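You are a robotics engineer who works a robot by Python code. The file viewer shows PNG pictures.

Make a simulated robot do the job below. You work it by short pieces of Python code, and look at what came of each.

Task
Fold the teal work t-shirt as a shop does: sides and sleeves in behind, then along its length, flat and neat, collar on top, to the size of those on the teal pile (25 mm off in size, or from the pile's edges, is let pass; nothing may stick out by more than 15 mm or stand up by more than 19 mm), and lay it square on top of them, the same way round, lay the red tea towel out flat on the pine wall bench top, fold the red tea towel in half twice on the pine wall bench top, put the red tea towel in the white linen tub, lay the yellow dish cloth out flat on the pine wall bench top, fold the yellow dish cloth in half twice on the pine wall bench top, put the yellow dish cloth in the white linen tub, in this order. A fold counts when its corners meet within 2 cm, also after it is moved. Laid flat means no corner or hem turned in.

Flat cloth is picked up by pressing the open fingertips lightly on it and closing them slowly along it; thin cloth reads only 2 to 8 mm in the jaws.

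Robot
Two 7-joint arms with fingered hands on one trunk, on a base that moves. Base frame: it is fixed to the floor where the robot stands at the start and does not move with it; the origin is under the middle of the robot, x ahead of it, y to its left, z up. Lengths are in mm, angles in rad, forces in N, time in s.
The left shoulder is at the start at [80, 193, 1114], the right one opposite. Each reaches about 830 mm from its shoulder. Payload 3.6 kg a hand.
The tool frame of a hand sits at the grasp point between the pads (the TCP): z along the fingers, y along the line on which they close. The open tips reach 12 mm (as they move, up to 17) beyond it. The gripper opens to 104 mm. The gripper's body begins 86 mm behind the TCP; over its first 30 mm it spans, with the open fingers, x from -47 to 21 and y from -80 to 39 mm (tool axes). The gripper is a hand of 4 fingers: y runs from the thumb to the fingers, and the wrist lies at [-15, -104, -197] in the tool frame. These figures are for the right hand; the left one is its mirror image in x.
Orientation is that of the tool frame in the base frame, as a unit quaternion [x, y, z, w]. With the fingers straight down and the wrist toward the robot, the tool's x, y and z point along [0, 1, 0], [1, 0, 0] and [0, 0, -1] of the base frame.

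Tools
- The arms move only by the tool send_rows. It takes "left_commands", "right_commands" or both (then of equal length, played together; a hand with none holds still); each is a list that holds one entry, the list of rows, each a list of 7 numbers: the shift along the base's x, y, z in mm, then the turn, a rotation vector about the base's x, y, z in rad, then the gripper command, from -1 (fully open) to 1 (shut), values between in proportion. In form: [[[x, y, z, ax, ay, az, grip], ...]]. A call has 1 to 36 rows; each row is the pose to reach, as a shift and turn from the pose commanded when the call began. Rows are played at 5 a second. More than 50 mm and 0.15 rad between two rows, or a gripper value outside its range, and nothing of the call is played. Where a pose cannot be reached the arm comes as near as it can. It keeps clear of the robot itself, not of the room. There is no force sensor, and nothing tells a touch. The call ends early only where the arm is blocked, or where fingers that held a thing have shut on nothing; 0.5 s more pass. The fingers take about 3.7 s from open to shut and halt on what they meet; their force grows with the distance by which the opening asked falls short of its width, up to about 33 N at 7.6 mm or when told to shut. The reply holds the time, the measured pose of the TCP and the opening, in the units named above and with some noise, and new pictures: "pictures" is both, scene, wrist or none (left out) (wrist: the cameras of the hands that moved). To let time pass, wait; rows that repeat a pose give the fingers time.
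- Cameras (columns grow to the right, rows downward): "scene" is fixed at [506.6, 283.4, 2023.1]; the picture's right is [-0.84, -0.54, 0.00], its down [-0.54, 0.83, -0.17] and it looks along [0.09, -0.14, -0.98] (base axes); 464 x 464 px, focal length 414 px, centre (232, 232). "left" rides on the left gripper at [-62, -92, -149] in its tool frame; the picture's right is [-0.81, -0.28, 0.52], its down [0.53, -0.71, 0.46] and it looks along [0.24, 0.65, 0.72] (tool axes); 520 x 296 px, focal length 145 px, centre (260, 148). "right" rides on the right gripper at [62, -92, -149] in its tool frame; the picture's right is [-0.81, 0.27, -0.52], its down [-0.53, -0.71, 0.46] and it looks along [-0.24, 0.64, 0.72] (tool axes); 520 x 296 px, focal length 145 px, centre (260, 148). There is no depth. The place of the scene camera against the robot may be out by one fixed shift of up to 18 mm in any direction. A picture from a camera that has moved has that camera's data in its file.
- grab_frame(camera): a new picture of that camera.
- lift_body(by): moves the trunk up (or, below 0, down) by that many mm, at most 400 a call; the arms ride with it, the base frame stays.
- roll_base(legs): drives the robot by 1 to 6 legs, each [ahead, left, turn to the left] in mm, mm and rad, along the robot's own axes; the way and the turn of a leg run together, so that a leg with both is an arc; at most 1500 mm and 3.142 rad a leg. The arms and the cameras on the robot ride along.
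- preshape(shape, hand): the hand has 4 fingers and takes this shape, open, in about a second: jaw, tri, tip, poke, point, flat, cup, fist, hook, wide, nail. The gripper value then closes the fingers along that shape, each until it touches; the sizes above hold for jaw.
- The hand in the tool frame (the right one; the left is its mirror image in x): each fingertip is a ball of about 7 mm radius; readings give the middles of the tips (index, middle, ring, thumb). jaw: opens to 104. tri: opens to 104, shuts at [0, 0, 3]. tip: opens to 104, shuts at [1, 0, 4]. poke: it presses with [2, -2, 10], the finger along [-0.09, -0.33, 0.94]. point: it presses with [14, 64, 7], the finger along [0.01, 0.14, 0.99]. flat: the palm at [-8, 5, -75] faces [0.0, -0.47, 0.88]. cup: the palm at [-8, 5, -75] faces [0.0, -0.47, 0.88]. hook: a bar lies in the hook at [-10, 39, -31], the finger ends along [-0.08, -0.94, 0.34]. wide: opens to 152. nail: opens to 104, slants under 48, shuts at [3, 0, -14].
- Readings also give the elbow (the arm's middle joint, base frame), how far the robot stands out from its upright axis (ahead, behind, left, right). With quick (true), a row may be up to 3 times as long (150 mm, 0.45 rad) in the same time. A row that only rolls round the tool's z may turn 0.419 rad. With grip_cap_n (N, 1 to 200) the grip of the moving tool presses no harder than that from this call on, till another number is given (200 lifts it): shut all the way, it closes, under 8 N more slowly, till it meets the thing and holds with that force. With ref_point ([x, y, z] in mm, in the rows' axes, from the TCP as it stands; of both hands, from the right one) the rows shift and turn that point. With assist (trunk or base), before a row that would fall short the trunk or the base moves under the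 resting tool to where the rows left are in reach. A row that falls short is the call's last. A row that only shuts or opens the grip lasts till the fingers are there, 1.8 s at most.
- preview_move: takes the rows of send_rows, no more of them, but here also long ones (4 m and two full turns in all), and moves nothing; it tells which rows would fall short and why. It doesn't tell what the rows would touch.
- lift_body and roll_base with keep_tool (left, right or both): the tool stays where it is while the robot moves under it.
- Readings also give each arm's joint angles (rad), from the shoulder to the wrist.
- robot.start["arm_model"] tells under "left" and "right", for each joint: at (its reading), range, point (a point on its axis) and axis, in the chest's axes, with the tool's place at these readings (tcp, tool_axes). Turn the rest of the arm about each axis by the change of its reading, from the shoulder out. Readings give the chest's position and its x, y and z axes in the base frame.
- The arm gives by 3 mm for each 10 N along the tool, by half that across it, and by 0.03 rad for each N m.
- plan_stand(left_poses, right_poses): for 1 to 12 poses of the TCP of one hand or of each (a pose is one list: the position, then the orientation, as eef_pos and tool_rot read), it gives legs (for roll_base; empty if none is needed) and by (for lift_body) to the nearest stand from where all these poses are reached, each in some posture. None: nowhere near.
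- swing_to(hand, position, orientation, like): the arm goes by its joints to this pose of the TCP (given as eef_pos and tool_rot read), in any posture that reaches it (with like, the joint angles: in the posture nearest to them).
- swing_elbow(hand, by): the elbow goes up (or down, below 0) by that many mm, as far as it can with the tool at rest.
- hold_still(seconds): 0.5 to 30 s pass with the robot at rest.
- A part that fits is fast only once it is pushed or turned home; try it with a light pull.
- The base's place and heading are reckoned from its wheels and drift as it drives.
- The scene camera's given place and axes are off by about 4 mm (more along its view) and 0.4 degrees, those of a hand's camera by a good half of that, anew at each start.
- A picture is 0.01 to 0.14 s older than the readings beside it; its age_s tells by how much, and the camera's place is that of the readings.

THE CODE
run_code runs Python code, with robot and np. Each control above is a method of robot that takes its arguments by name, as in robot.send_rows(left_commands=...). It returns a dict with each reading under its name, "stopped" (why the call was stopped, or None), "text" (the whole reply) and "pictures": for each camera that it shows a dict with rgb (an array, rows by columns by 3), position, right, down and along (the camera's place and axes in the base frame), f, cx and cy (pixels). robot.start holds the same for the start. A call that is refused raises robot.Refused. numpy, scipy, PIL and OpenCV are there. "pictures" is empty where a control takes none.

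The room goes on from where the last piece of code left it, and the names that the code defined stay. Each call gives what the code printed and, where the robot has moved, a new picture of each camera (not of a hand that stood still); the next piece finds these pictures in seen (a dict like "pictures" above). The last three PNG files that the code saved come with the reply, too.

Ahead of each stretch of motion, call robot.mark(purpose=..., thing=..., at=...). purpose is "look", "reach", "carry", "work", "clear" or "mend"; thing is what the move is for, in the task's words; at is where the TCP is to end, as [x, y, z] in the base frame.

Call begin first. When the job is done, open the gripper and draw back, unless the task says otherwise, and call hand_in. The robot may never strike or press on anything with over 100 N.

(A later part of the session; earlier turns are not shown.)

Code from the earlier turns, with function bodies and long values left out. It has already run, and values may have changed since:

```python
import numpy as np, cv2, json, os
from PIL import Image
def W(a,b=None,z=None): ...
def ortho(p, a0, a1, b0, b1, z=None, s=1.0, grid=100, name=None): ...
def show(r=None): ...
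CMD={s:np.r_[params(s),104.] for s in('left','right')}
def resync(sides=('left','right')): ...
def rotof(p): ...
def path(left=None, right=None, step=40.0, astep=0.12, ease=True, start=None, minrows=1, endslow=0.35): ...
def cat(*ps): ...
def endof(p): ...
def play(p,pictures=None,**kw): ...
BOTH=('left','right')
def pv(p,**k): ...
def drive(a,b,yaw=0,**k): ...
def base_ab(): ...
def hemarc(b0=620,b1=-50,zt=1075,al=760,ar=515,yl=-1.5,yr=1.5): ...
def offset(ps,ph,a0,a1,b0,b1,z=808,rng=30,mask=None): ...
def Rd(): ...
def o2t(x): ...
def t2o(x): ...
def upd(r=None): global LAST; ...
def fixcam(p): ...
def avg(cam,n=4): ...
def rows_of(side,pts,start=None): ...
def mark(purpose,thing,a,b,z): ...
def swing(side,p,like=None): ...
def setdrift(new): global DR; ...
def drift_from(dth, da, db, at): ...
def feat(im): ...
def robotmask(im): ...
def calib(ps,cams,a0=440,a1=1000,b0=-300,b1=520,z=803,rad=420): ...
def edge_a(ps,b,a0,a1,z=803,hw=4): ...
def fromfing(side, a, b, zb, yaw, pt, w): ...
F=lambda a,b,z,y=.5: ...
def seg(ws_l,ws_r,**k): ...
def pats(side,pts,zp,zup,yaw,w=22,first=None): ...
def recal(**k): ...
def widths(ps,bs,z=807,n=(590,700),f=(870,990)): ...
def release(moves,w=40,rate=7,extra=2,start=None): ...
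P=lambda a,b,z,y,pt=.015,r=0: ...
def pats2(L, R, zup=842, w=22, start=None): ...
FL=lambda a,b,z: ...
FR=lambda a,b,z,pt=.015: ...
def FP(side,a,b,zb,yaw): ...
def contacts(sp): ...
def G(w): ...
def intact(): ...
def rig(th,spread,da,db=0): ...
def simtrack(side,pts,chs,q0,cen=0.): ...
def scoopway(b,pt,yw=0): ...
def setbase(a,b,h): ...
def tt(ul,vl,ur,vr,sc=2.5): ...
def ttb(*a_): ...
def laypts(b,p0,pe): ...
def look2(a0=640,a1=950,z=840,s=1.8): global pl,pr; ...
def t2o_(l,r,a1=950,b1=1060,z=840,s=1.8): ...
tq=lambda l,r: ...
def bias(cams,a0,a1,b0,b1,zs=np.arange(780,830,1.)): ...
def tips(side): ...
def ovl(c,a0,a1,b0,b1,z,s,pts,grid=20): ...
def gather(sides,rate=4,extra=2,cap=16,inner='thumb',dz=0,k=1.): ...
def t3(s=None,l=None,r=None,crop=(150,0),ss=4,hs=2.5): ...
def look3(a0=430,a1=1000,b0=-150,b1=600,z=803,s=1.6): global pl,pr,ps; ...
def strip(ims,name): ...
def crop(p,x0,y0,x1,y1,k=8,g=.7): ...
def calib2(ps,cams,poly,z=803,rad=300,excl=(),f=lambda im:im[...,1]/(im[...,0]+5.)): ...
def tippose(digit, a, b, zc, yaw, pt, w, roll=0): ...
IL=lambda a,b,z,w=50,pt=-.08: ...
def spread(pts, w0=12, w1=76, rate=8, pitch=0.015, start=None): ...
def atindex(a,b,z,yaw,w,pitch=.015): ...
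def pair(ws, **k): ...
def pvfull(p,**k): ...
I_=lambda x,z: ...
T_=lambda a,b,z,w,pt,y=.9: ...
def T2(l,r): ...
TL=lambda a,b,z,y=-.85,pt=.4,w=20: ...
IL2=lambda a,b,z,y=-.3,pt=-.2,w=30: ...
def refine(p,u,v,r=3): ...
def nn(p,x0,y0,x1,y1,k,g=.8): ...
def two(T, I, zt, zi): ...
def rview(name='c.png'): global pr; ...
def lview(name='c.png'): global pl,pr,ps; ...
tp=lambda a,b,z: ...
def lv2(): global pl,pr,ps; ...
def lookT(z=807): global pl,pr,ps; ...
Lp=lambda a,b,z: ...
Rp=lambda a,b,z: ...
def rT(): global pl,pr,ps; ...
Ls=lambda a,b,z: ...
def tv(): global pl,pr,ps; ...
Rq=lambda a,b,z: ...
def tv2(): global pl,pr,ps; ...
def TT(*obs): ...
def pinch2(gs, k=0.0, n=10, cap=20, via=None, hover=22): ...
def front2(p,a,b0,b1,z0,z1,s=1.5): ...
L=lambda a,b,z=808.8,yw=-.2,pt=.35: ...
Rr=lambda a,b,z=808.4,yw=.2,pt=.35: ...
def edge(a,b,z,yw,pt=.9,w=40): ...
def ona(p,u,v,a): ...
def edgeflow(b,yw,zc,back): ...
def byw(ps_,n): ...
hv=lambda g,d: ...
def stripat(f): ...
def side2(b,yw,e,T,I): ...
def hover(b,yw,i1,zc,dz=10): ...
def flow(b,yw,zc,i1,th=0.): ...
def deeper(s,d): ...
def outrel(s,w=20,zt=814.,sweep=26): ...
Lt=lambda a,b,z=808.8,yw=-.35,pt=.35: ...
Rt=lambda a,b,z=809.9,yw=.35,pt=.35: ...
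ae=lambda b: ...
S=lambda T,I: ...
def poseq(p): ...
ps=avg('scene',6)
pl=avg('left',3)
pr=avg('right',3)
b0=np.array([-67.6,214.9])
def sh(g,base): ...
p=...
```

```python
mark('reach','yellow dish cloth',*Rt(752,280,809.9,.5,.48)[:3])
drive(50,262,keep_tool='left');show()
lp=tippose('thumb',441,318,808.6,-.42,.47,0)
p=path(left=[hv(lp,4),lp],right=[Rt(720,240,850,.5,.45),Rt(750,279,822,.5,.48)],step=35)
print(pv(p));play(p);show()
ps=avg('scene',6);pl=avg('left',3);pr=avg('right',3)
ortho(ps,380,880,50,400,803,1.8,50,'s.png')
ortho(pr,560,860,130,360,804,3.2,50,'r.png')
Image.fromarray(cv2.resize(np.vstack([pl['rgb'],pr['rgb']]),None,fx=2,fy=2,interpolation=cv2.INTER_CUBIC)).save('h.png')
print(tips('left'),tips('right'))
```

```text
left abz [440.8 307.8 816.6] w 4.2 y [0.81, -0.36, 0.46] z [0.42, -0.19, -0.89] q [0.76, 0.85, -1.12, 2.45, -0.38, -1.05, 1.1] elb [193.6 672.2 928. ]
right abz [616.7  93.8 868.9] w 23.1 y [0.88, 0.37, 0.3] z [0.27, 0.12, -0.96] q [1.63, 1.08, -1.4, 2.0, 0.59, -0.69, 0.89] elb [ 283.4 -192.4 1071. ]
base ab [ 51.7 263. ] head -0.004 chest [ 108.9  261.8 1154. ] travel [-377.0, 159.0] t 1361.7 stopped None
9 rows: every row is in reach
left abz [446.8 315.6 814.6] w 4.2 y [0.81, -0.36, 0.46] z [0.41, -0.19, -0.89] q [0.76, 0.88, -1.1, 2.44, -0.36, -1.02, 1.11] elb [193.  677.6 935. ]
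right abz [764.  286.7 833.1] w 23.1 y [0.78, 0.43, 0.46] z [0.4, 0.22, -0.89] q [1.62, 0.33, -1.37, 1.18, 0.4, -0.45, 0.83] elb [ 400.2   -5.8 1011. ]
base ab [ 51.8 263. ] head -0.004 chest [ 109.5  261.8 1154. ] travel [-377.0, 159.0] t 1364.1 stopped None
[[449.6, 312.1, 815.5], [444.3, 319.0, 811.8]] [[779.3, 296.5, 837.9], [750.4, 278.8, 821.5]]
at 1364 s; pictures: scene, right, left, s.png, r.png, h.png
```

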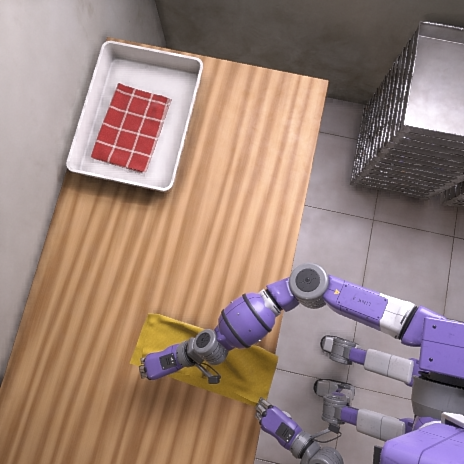

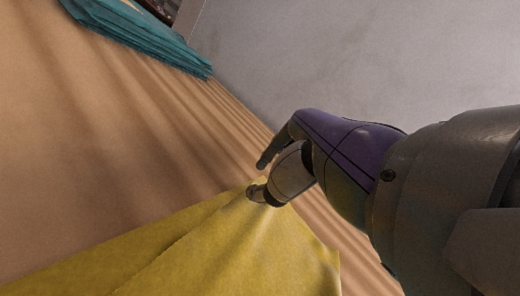

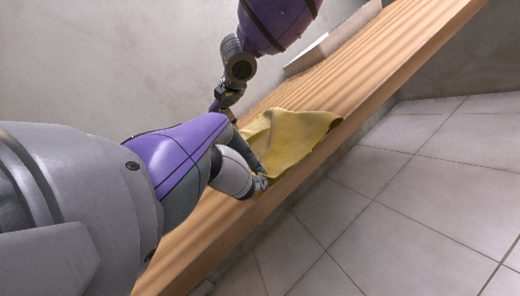

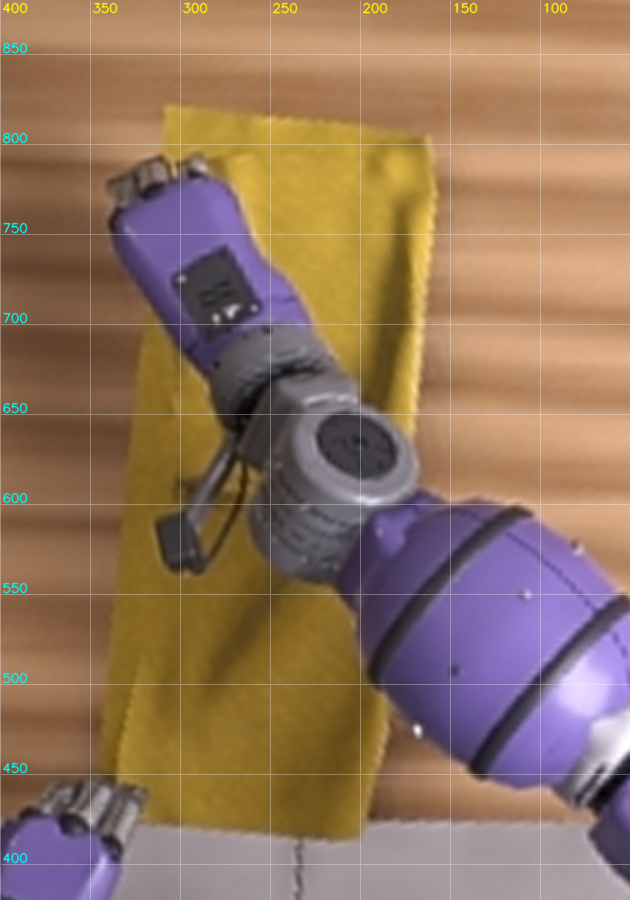

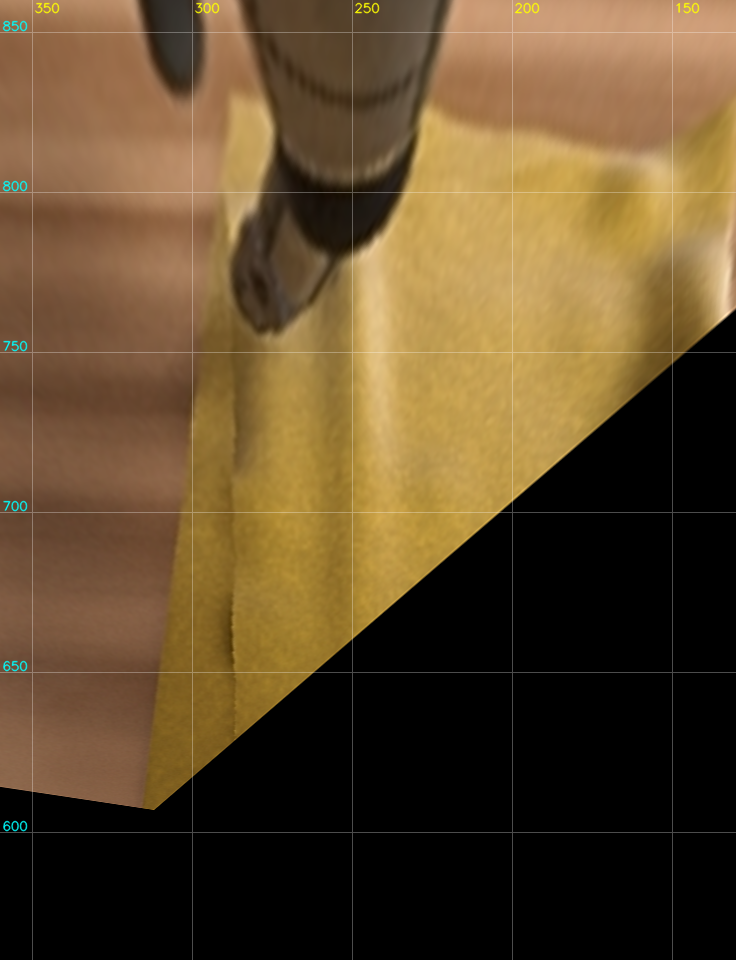

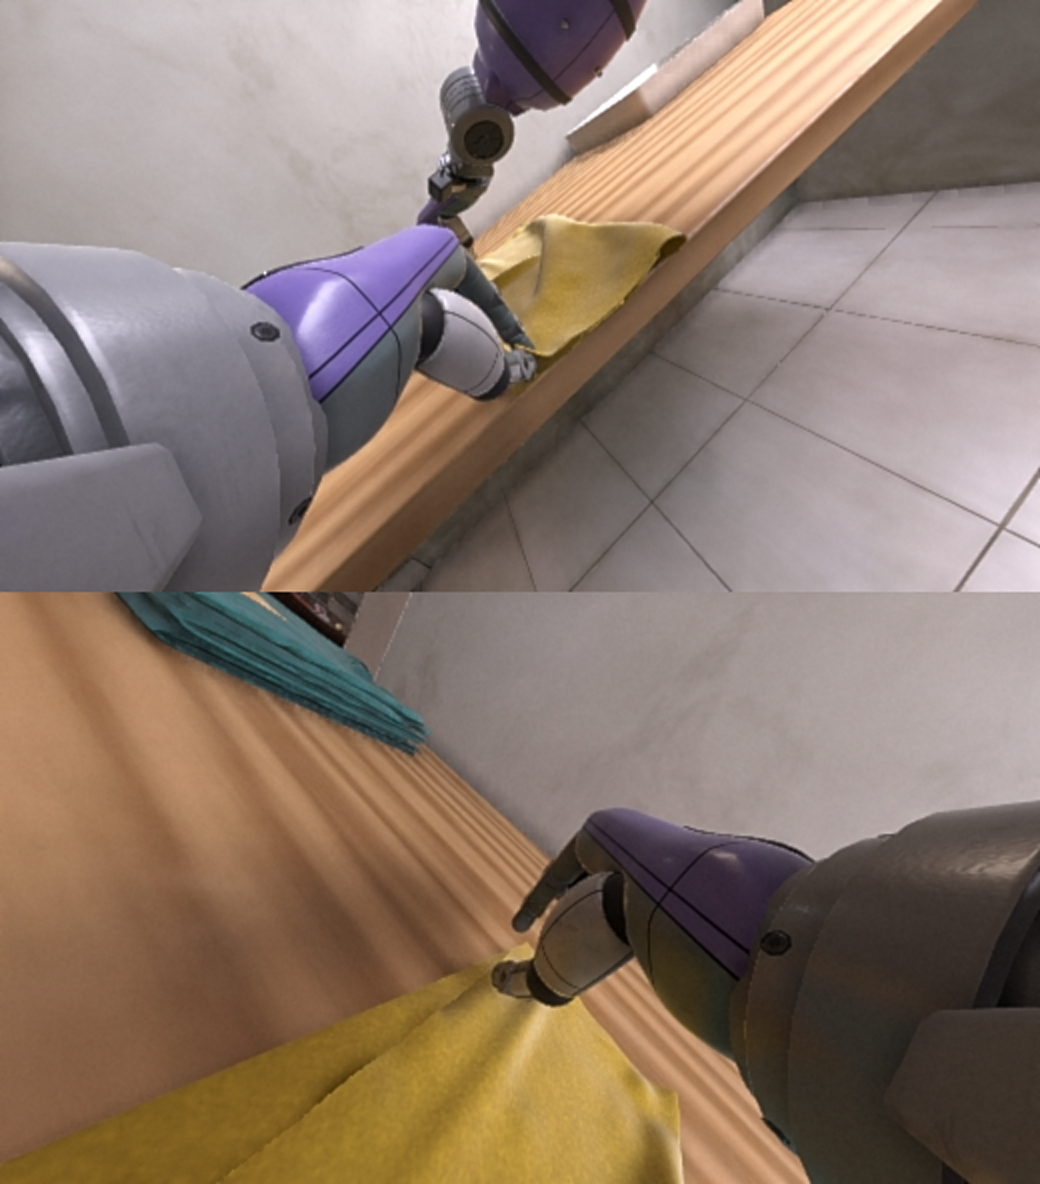

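```python
mark('work','yellow dish cloth',*Rt(784,277,810.2,.5,.48)[:3])
lp=tuple(CMD['left']+[0,0,-3.1,0,0,0,0])
p=cat(path(left=[lp],right=[Rt(756,274,810.1,.5,.48)],step=6))
p=cat(p,path(left=[lp],right=[Rt(784,277,810.1,.5,.48)],step=7,start=endof(p)))
print(pv(p));play(p);show()
ps=avg('scene',6);pl=avg('left',3);pr=avg('right',3)
ortho(ps,380,880,50,400,803,1.8,50,'s.png')
ortho(pr,600,880,130,360,804,3.2,50,'r.png')
Image.fromarray(cv2.resize(np.vstack([pl['rgb'],pr['rgb']]),None,fx=2,fy=2,interpolation=cv2.INTER_CUBIC)).save('h.png')
print(tips('left'),tips('right'))
```

```text
10 rows: every row is in reach
left abz [446.7 315.6 813.8] w 4.2 y [0.81, -0.36, 0.46] z [0.42, -0.19, -0.89] q [0.76, 0.88, -1.1, 2.44, -0.37, -1.01, 1.11] elb [192.  677.8 934. ]
right abz [798.3 284.6 822.5] w 23.9 y [0.78, 0.43, 0.46] z [0.4, 0.22, -0.89] q [1.7, 0.22, -1.48, 0.9, 0.59, -0.28, 0.74] elb [ 414.2   27.7 1026. ]
base ab [ 51.8 263. ] head -0.004 chest [ 109.1  261.9 1154. ] travel [-377.0, 159.0] t 1366.5 stopped None
[[451.3, 311.6, 814.4], [444.2, 319.1, 811.0]] [[813.6, 294.4, 827.3], [784.7, 276.7, 810.9]]
at 1366 s; pictures: scene, right, s.png, r.png, h.png
```

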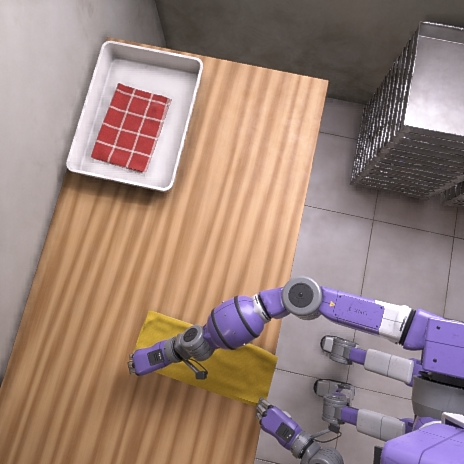

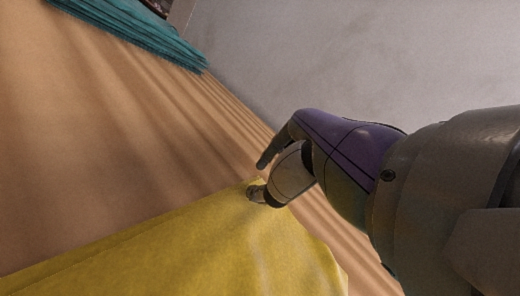

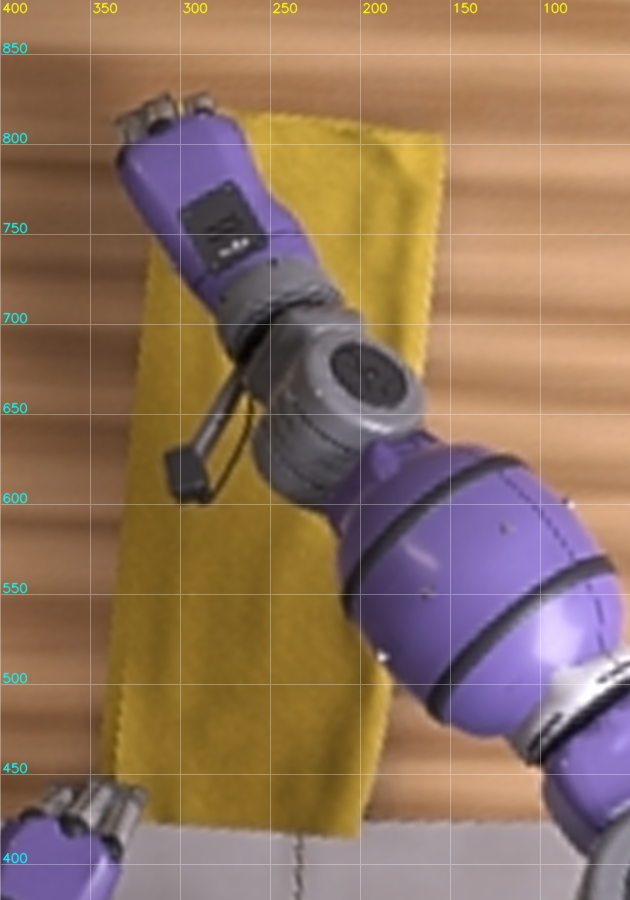

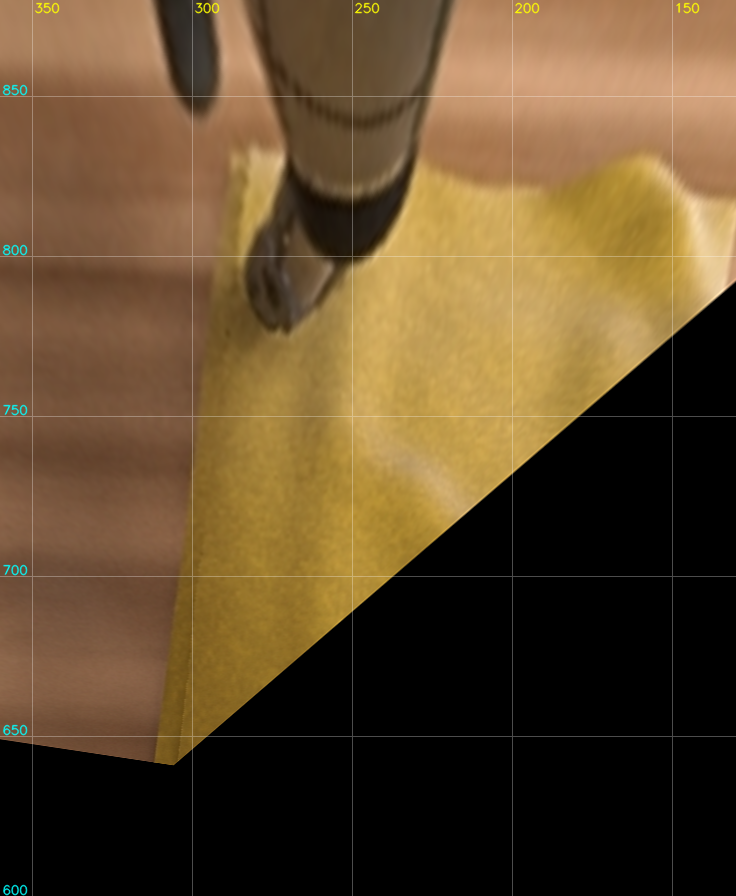

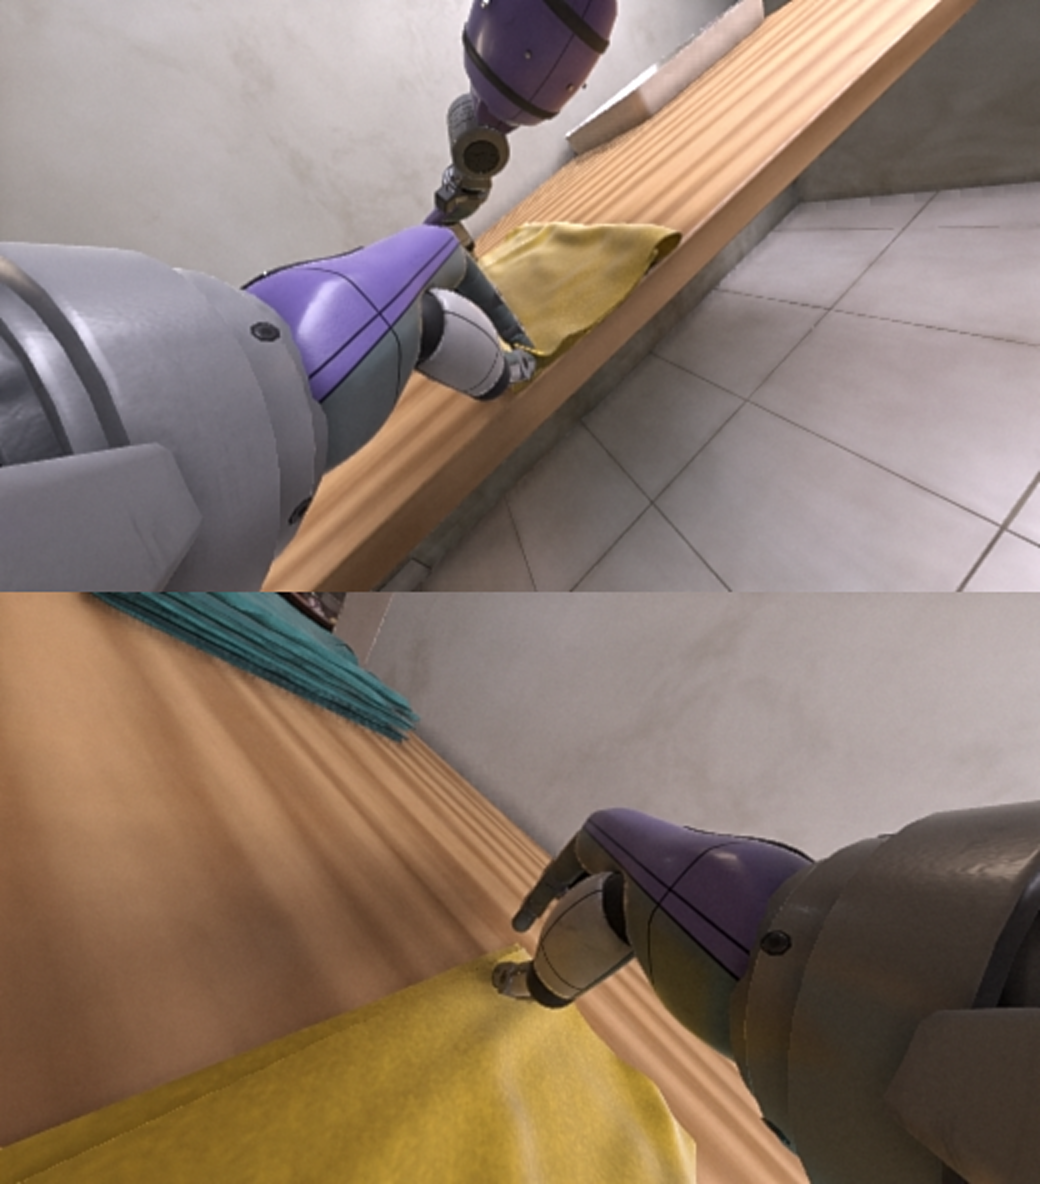

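```python
mark('clear','yellow dish cloth',400,330,830)
c=CMD['left'].copy()
Lrows=[c,c,c,c+[-3,0,0,0,0,0,0],c+[-7,.5,0,0,0,0,0],c+[-8,.5,1.5,0,0,0,0]]
for da,z,w in ((0,811.5,6),(0,812.5,12),(-1,812.5,18),(-4,812.5,24),(-10,812,24),(-18,811,24),(-28,812,24),(-38,820,24),(-44,835,24)):
    Lrows.append(tippose('thumb',436+da,319.5-da*.2,z,-.4,.5,w))
Lrows=np.array(Lrows)
pr_=path(right=[Rt(784,277,822,.5,.48),Rt(740,240,865,.45,.45),Rt(560,120,875,.35,.35)],step=26,minrows=len(Lrows))
print(len(pr_['right']),len(Lrows))
n=len(pr_['right']);Lrows=np.vstack([Lrows]+[Lrows[-1:]]*(n-len(Lrows)))
p={'left':Lrows,'right':pr_['right']}
print(pv(p));play(p);show()
ps=avg('scene',6);pl=avg('left',3);pr=avg('right',3)
ortho(ps,380,880,50,400,803,1.8,50,'s.png')
ortho(pl,400,600,130,360,803,3.5,50,'l.png')
Image.fromarray(cv2.resize(np.vstack([pl['rgb'],pr['rgb']]),None,fx=2,fy=2,interpolation=cv2.INTER_CUBIC)).save('h.png')
```

```text
15 15
15 rows: left hand would fall short: row 14, 15 (row 14: joint 4 at its end (1 is at the shoulder); short by 14.0 mm and 0.0 rad; the last pose is in reach with the trunk moved by 50.0 mm; with assist the robot looks for a place from which
left abz [424.  318.2 822.7] w 22.4 y [0.81, -0.34, 0.48] z [0.44, -0.19, -0.88] q [0.67, 0.89, -1.1, 2.51, -0.48, -1.05, 1.14] elb [172.1 680.9 933. ]
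right abz [585.2 130.7 884.3] w 21.8 y [0.88, 0.32, 0.35] z [0.33, 0.12, -0.94] q [1.55, 1.05, -1.35, 2.19, 0.36, -0.88, 1.11] elb [ 283.7 -187.3 1057. ]
base ab [ 51.8 263. ] head -0.004 chest [ 109.5  261.8 1154.2] travel [-377.0, 159.0] t 1369.8 stopped None
at 1370 s; pictures: scene, right, left, s.png, l.png, h.png
```

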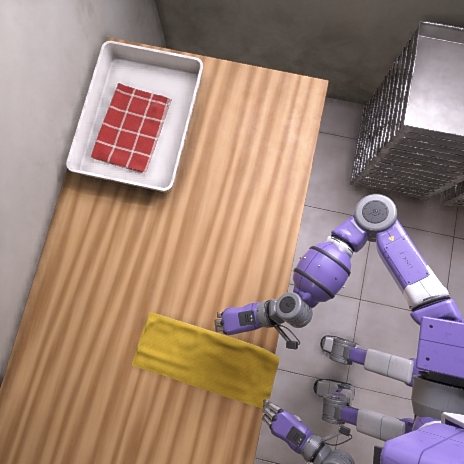

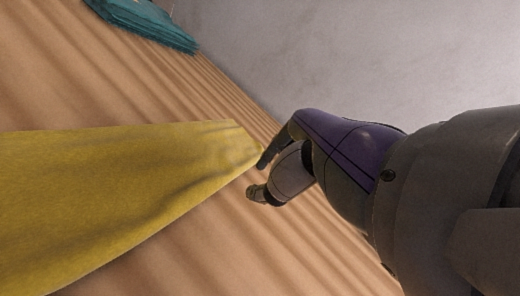

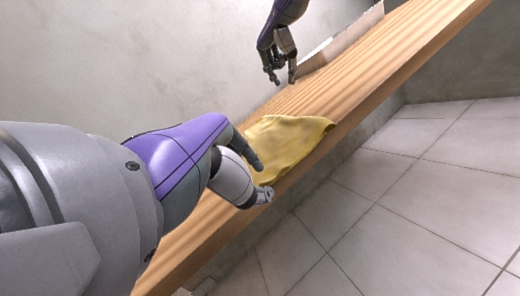

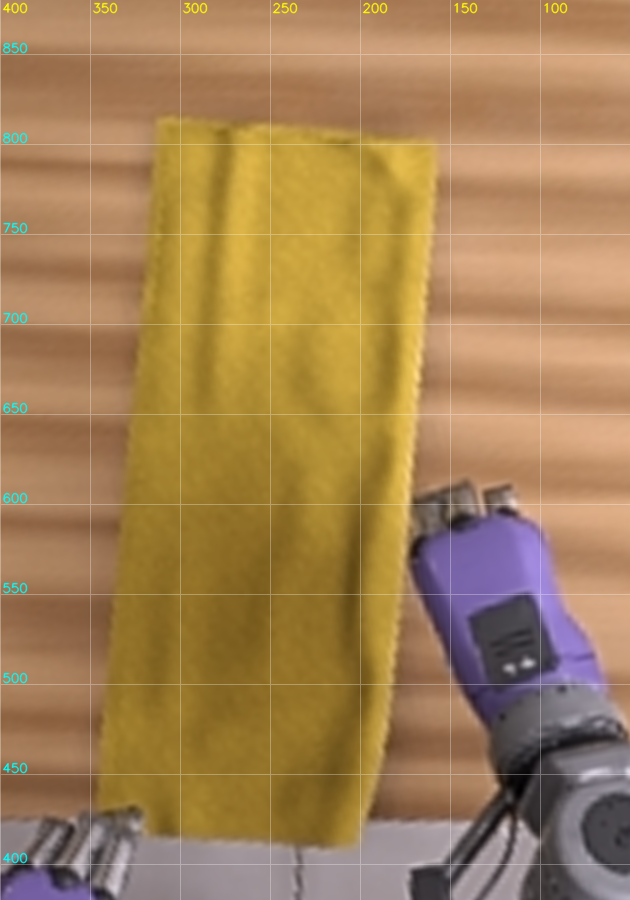

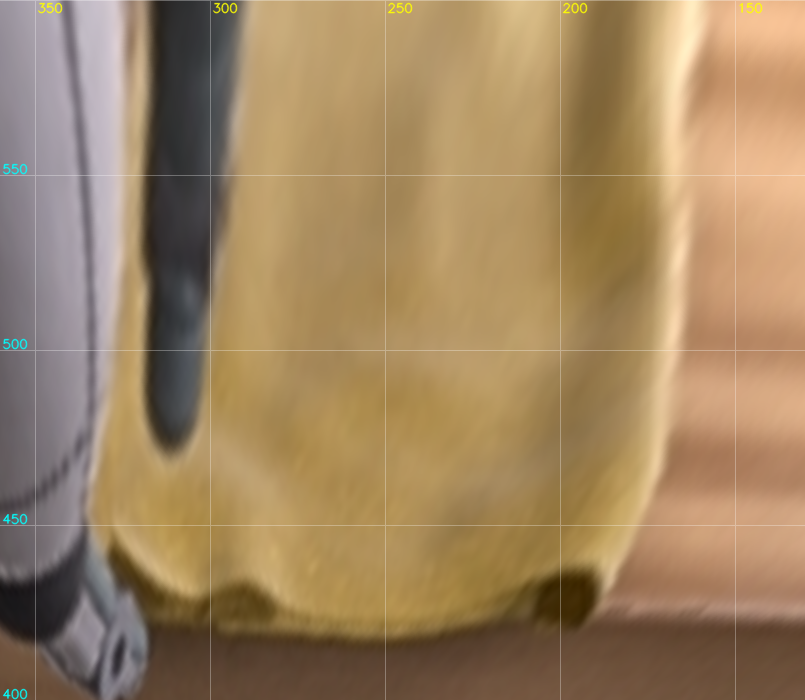

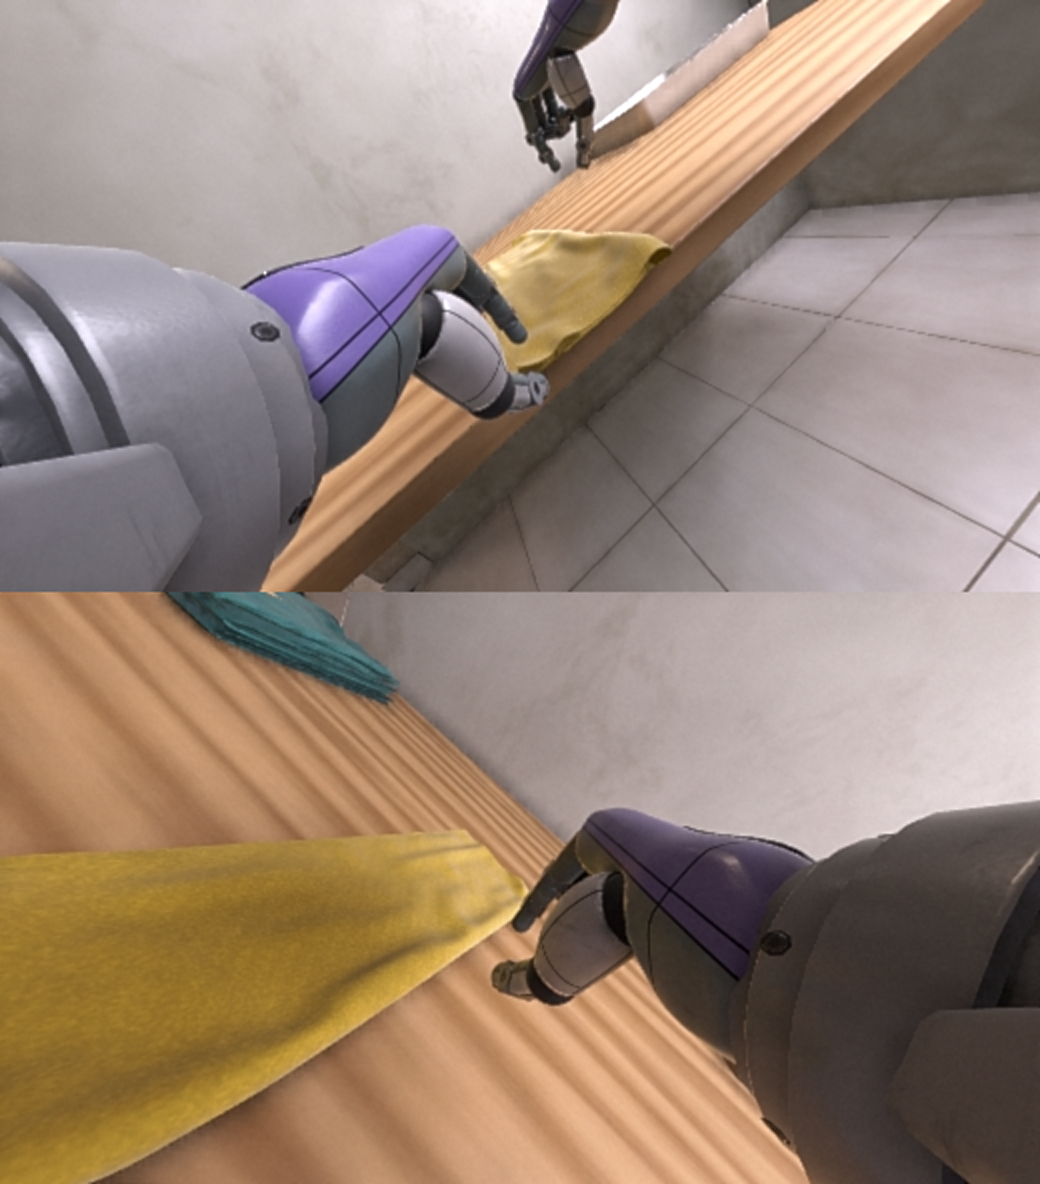

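```python
resync();mark('reach','yellow dish cloth',425,316,815)
drive(-62,262);show()
ps=avg('scene',6);pl=avg('left',3);pr=avg('right',3)
ortho(ps,380,880,50,400,803,1.8,50,'s.png')
ortho(pr,390,560,150,370,803,4,50,'r.png')
Image.fromarray(cv2.resize(np.vstack([pl['rgb'],pr['rgb']]),None,fx=2,fy=2,interpolation=cv2.INTER_CUBIC)).save('h.png')
print(np.round(flow(316,-.35,810.3,28),2))
```

```text
left abz [310.5 316.7 822.6] w 22.4 y [0.81, -0.34, 0.48] z [0.44, -0.19, -0.88] q [0.67, 0.89, -1.1, 2.51, -0.48, -1.05, 1.14] elb [ 58.1 679.6 933. ]
right abz [472.2 129.9 883.8] w 21.8 y [0.88, 0.33, 0.35] z [0.33, 0.12, -0.94] q [1.56, 1.04, -1.35, 2.19, 0.36, -0.88, 1.11] elb [ 170.6 -188.8 1057. ]
base ab [-59.9 262.1] head -0.005 chest [  -3.9  260.  1154.1] travel [-378.0, 159.0] t 1371.5 stopped None
[[440.6 323.2 801.3  -0.3   0.6   0.   32.7]
 [435.5 321.4 802.1  -0.3   0.7   0.   22.4]
 [432.2 320.5 802.4  -0.3   0.8   0.   16.9]
 [428.4 319.6 802.7  -0.3   0.9   0.   12.5]
 [425.1 319.  803.7  -0.3   1.    0.    8.7]
 [422.5 318.5 805.4  -0.3   1.1   0.    5.1]
 [422.1 318.3 807.3  -0.3   1.1   0.    0. ]]
at 1371 s; pictures: scene, right, left, s.png, r.png, h.png
```

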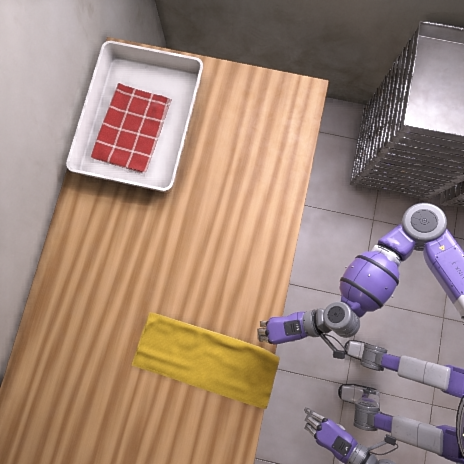

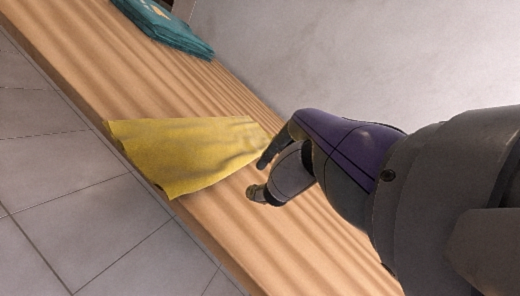

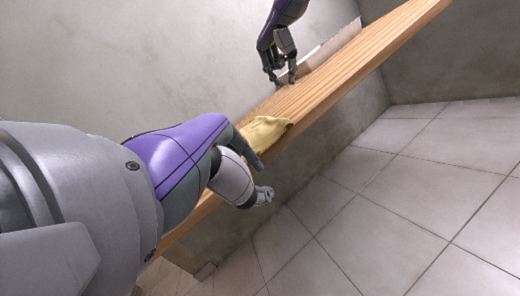

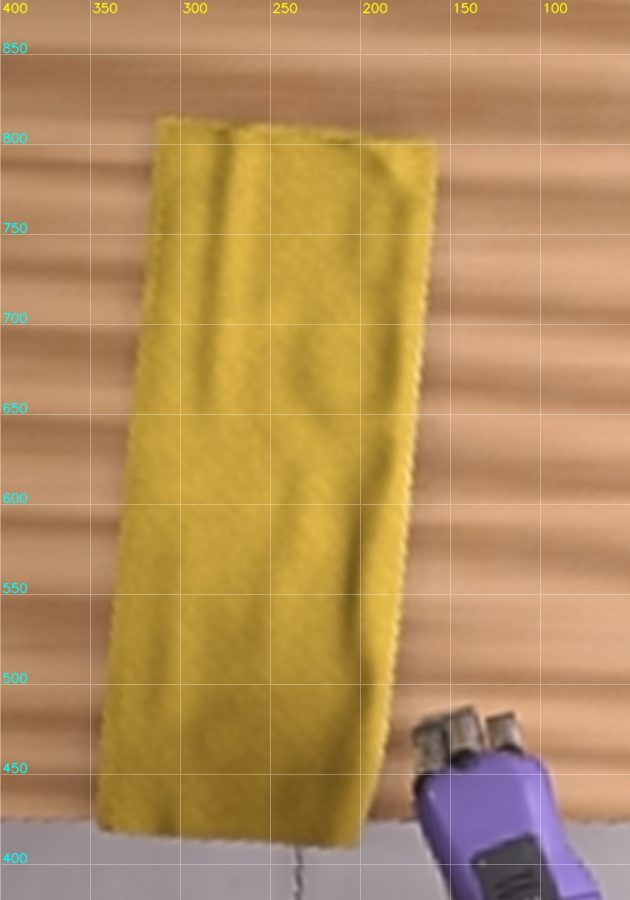

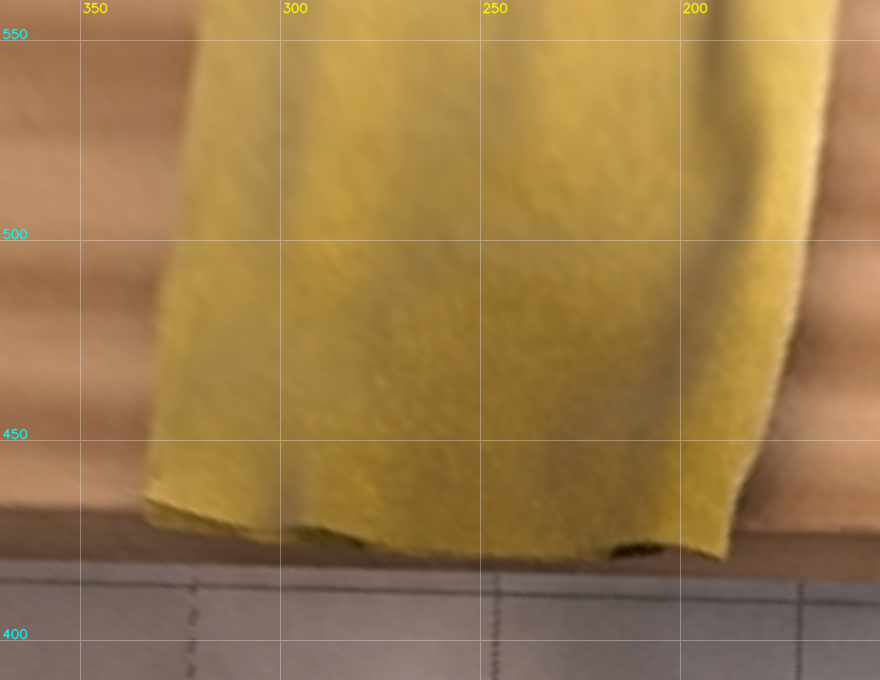

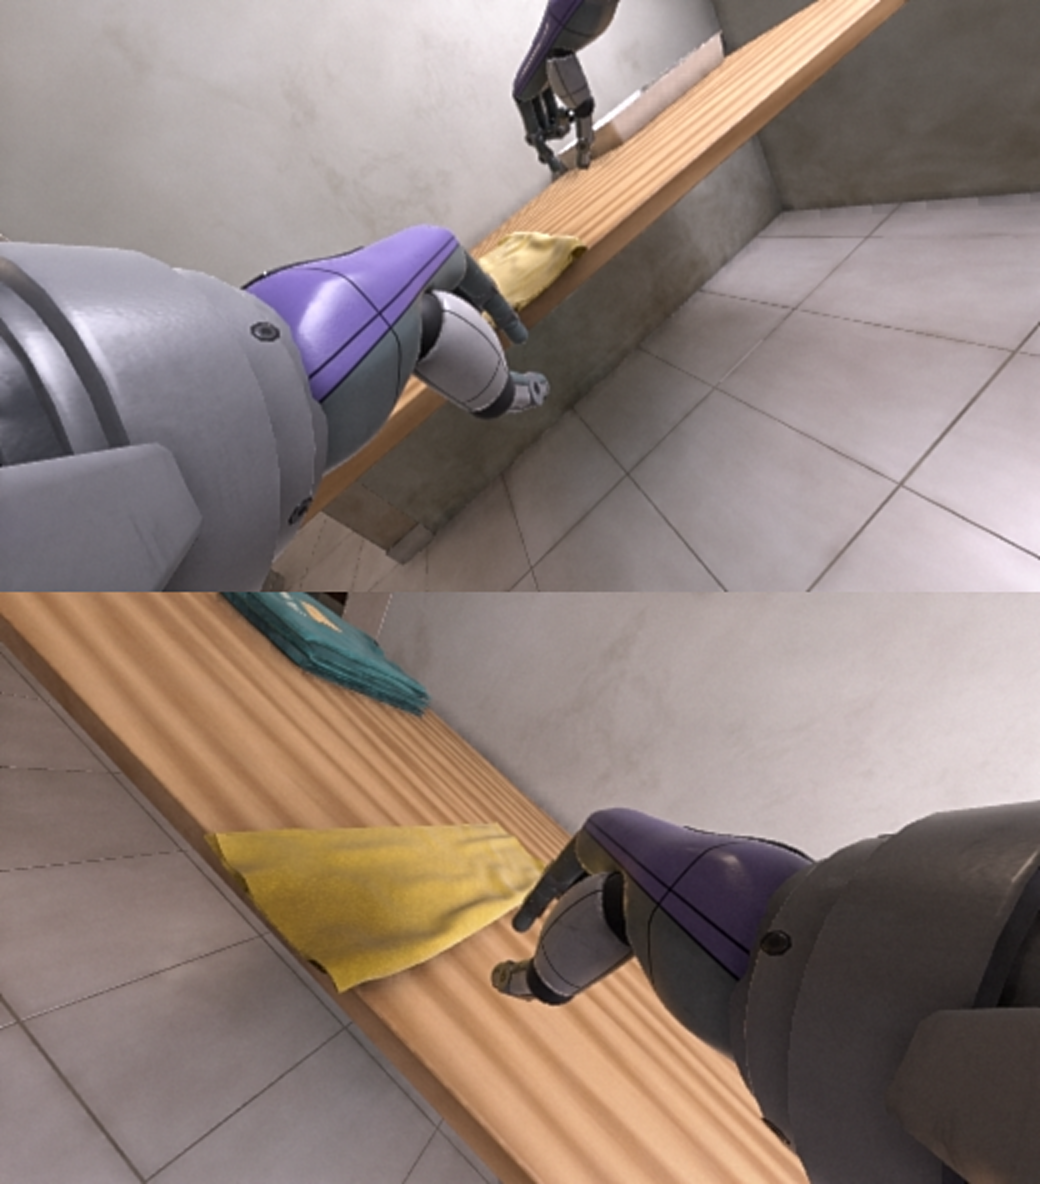

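```python
mark('reach','yellow dish cloth',440,317,810)
p=path(left=[Lt(400,318,835,-.38,.42),Lt(455,316,822,-.38,.42),Lt(460,316,810.1,-.38,.42)],right=[Rt(452,175,850,.38,.4),Rt(452,203,828,.38,.42),Rt(453,205,809.8,.38,.42)],step=30,endslow=.22)
p=cat(p,path(left=[Lt(446,316,810.1,-.38,.42)],right=[Rt(448,205,809.8,.38,.42)],step=6,start=endof(p)))
p=cat(p,path(left=[Lt(445,316,820,-.38,.42),Lt(405,326,822,-.38,.55)],right=[Rt(447,205,826,.38,.42),Rt(402,194,826,.38,.55)],step=20,start=endof(p)))
s_=pv(p);print(s_)
if 'every row' in s_: play(p)
show()
ps=avg('scene',6);pl=avg('left',3);pr=avg('right',3)
ortho(ps,380,880,50,400,803,1.8,50,'s.png')
Image.fromarray(np.vstack([ortho(pl,390,480,150,370,803,4,50),ortho(pr,390,480,150,370,803,4,50)])).save('r.png')
Image.fromarray(cv2.resize(np.vstack([pl['rgb'],pr['rgb']]),None,fx=2,fy=2,interpolation=cv2.INTER_CUBIC)).save('h.png')
```

```text
18 rows: every row is in reach
left abz [418.7 320.9 835.1] w 21.8 y [0.79, -0.32, 0.52] z [0.49, -0.19, -0.85] q [0.88, 0.81, -0.98, 2.27, -0.22, -0.91, 1.06] elb [110.1 660.9 931. ]
right abz [414.8 200.1 838.9] w 23.4 y [0.8, 0.31, 0.52] z [0.48, 0.2, -0.85] q [1.23, 0.9, -1.37, 2.29, -0.29, -1.0, 1.36] elb [ 155.4 -160.1  983. ]
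base ab [-60.3 262.1] head -0.005 chest [  -4.7  260.  1153.7] travel [-378.0, 159.0] t 1375.5 stopped None
at 1375 s; pictures: scene, right, left, s.png, r.png, h.png
```

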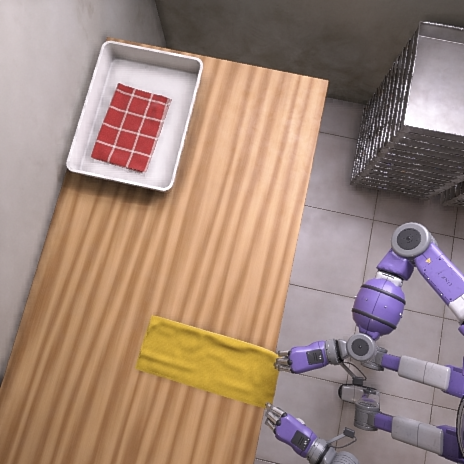

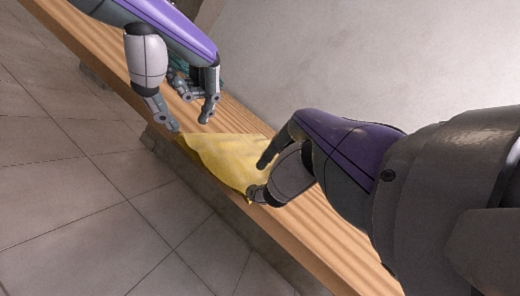

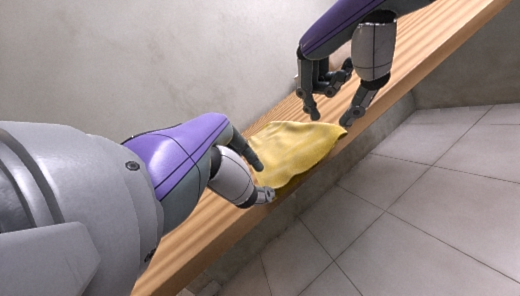

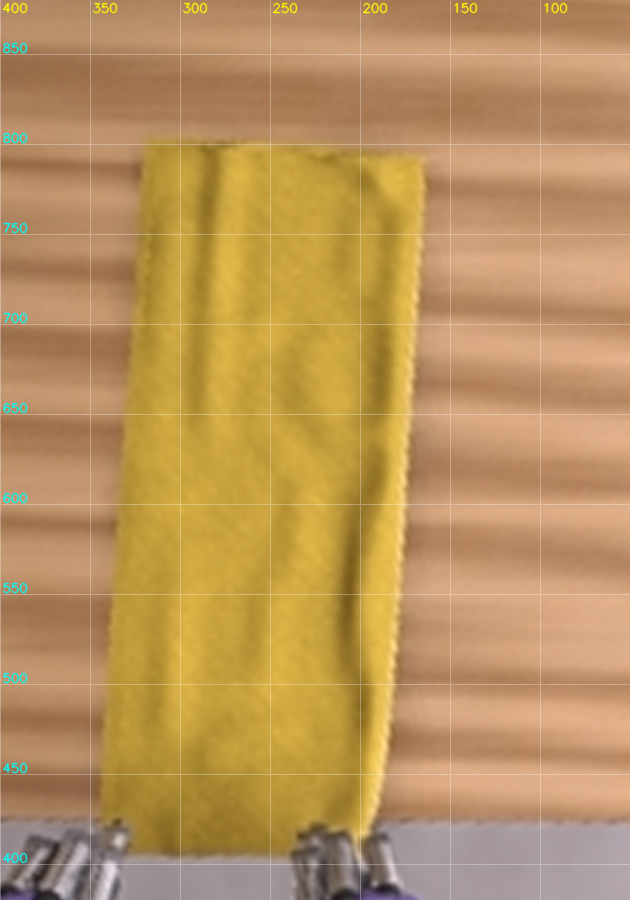

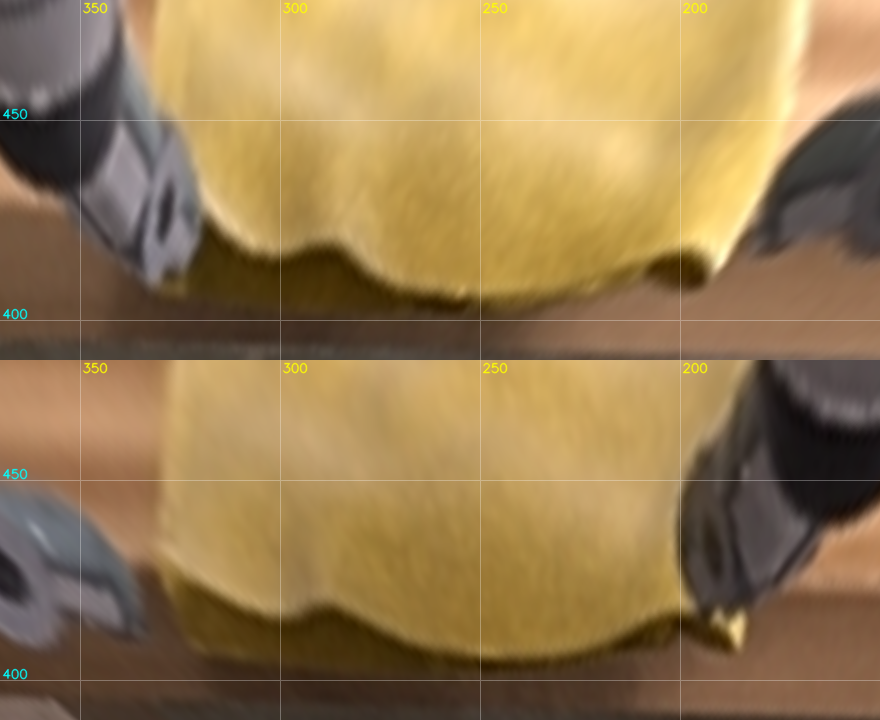

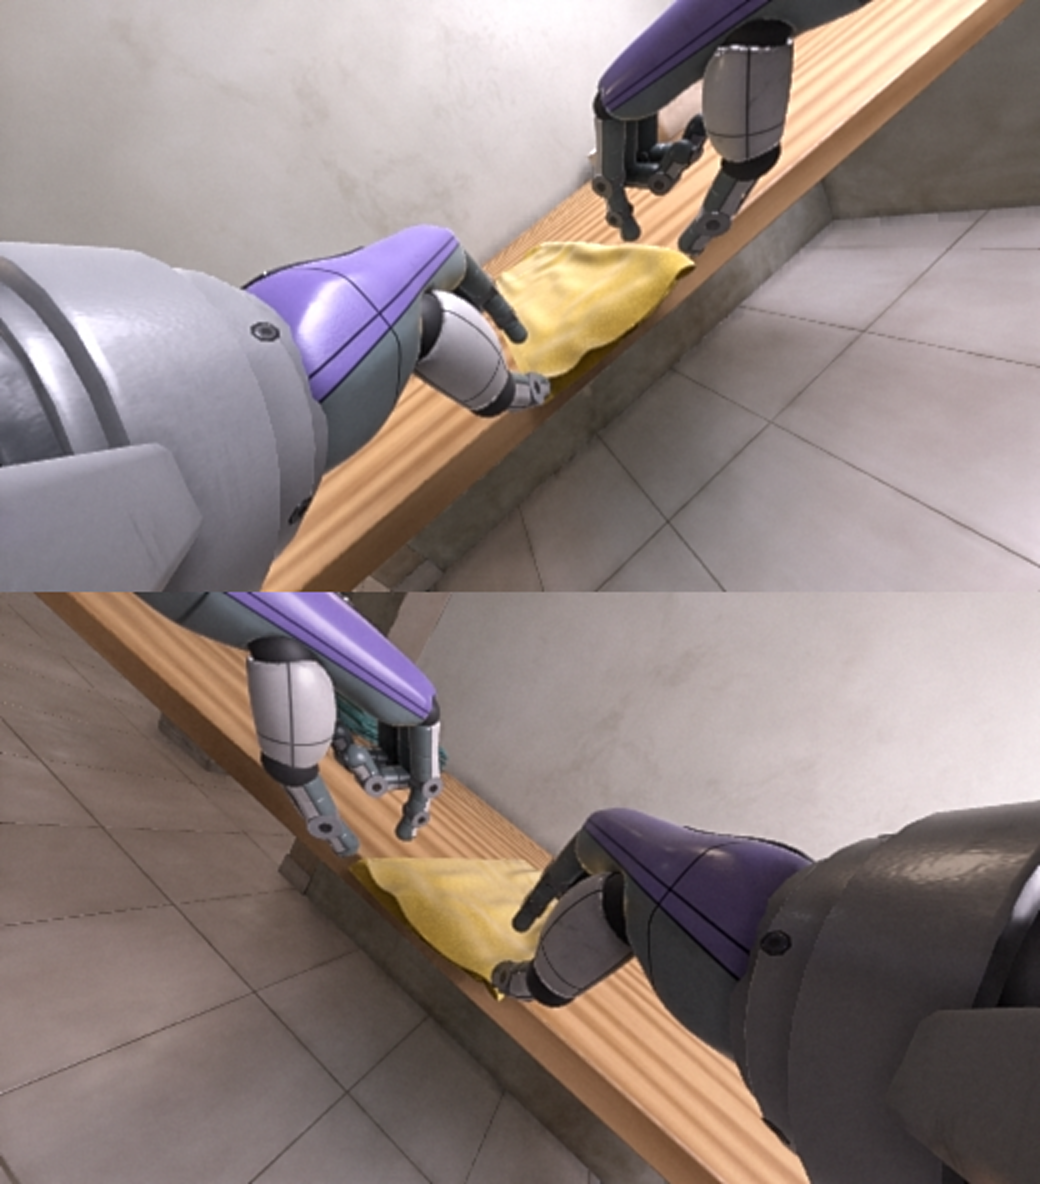

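```python
def egrip(b,yw,th=0.,top=0.,out=31,e_=None):
    e_=ae(b) if e_ is None else e_;S=lambda T,I:side2(b,yw,e_,T,I)
    ap=[S((-out,800),(-out+24,834+top)),S((-out+3,783),(-out+27,828+top)),S((-11,785),(3,824+top))]
    c=np.array([ap[-1],S((-10,791),(-1,816+top)),S((-11,796),(-3.5,812.5+th)),S((-11.5,798.6),(-4.3,811.5+th))]);c[-1,6]=0
    return ap,c
aL,cL=egrip(314,-.36);aR,cR=egrip(207,.36)
print(np.round(aL,2),np.round(cL,2))
mark('reach','yellow dish cloth',*cL[-1][:3])
p=path(left=aL,right=aR,step=16,astep=.12)
p=cat(p,{'left':byw(cL,6),'right':byw(cR,6)})
s_=pv(p);print(s_)
if 'every row' in s_: play(p)
show();print(tips('left'),tips('right'),[np.linalg.norm(np.subtract(*tips(s))) for s in BOTH])
ps=avg('scene',6);pl=avg('left',3);pr=avg('right',3)
ortho(ps,380,880,50,400,803,1.8,50,'s.png')
Image.fromarray(cv2.resize(np.vstack([pl['rgb'][60:240,130:390],pr['rgb'][60:240,130:390]]),None,fx=3.4,fy=3.4,interpolation=cv2.INTER_CUBIC)).save('h.png')
```

```text
[[411.2 319.3 819.5  -0.4   0.9   0.   28.6]
 [414.  319.4 807.7  -0.4   1.1   0.   37.8]
 [425.7 317.6 806.2  -0.4   1.2   0.   27.8]] [[425.7 317.6 806.2  -0.4   1.2   0.   27.8]
 [424.2 316.7 805.2  -0.4   1.2   0.   12.8]
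 [422.5 316.4 806.2  -0.4   1.2   0.    4.3]
 [422.  316.3 807.1  -0.4   1.1   0.    0. ]]
16 rows: every row is in reach
left abz [421.2 316.2 807.1] w 0.0 y [0.43, -0.16, 0.89] z [0.83, -0.31, -0.46] q [0.46, 0.57, -0.76, 1.89, -1.81, -0.55, 2.16] elb [ 16.1 605.9 871. ]
right abz [418.  205.2 807.6] w 0.0 y [0.43, 0.16, 0.89] z [0.83, 0.31, -0.46] q [0.88, 0.77, -1.34, 1.9, -1.48, -0.96, 2.09] elb [ 103.6 -129.   919. ]
base ab [-60.3 262.1] head -0.005 chest [  -4.8  259.9 1154.8] travel [-378.0, 159.0] t 1379.1 stopped None
[[428.0, 312.7, 812.4], [422.2, 315.4, 798.1]] [[422.2, 208.5, 808.9], [417.1, 205.2, 796.7]] [np.float64(15.665886505397605), np.float64(13.628646301082073)]
at 1379 s; pictures: scene, right, left, s.png, h.png
```

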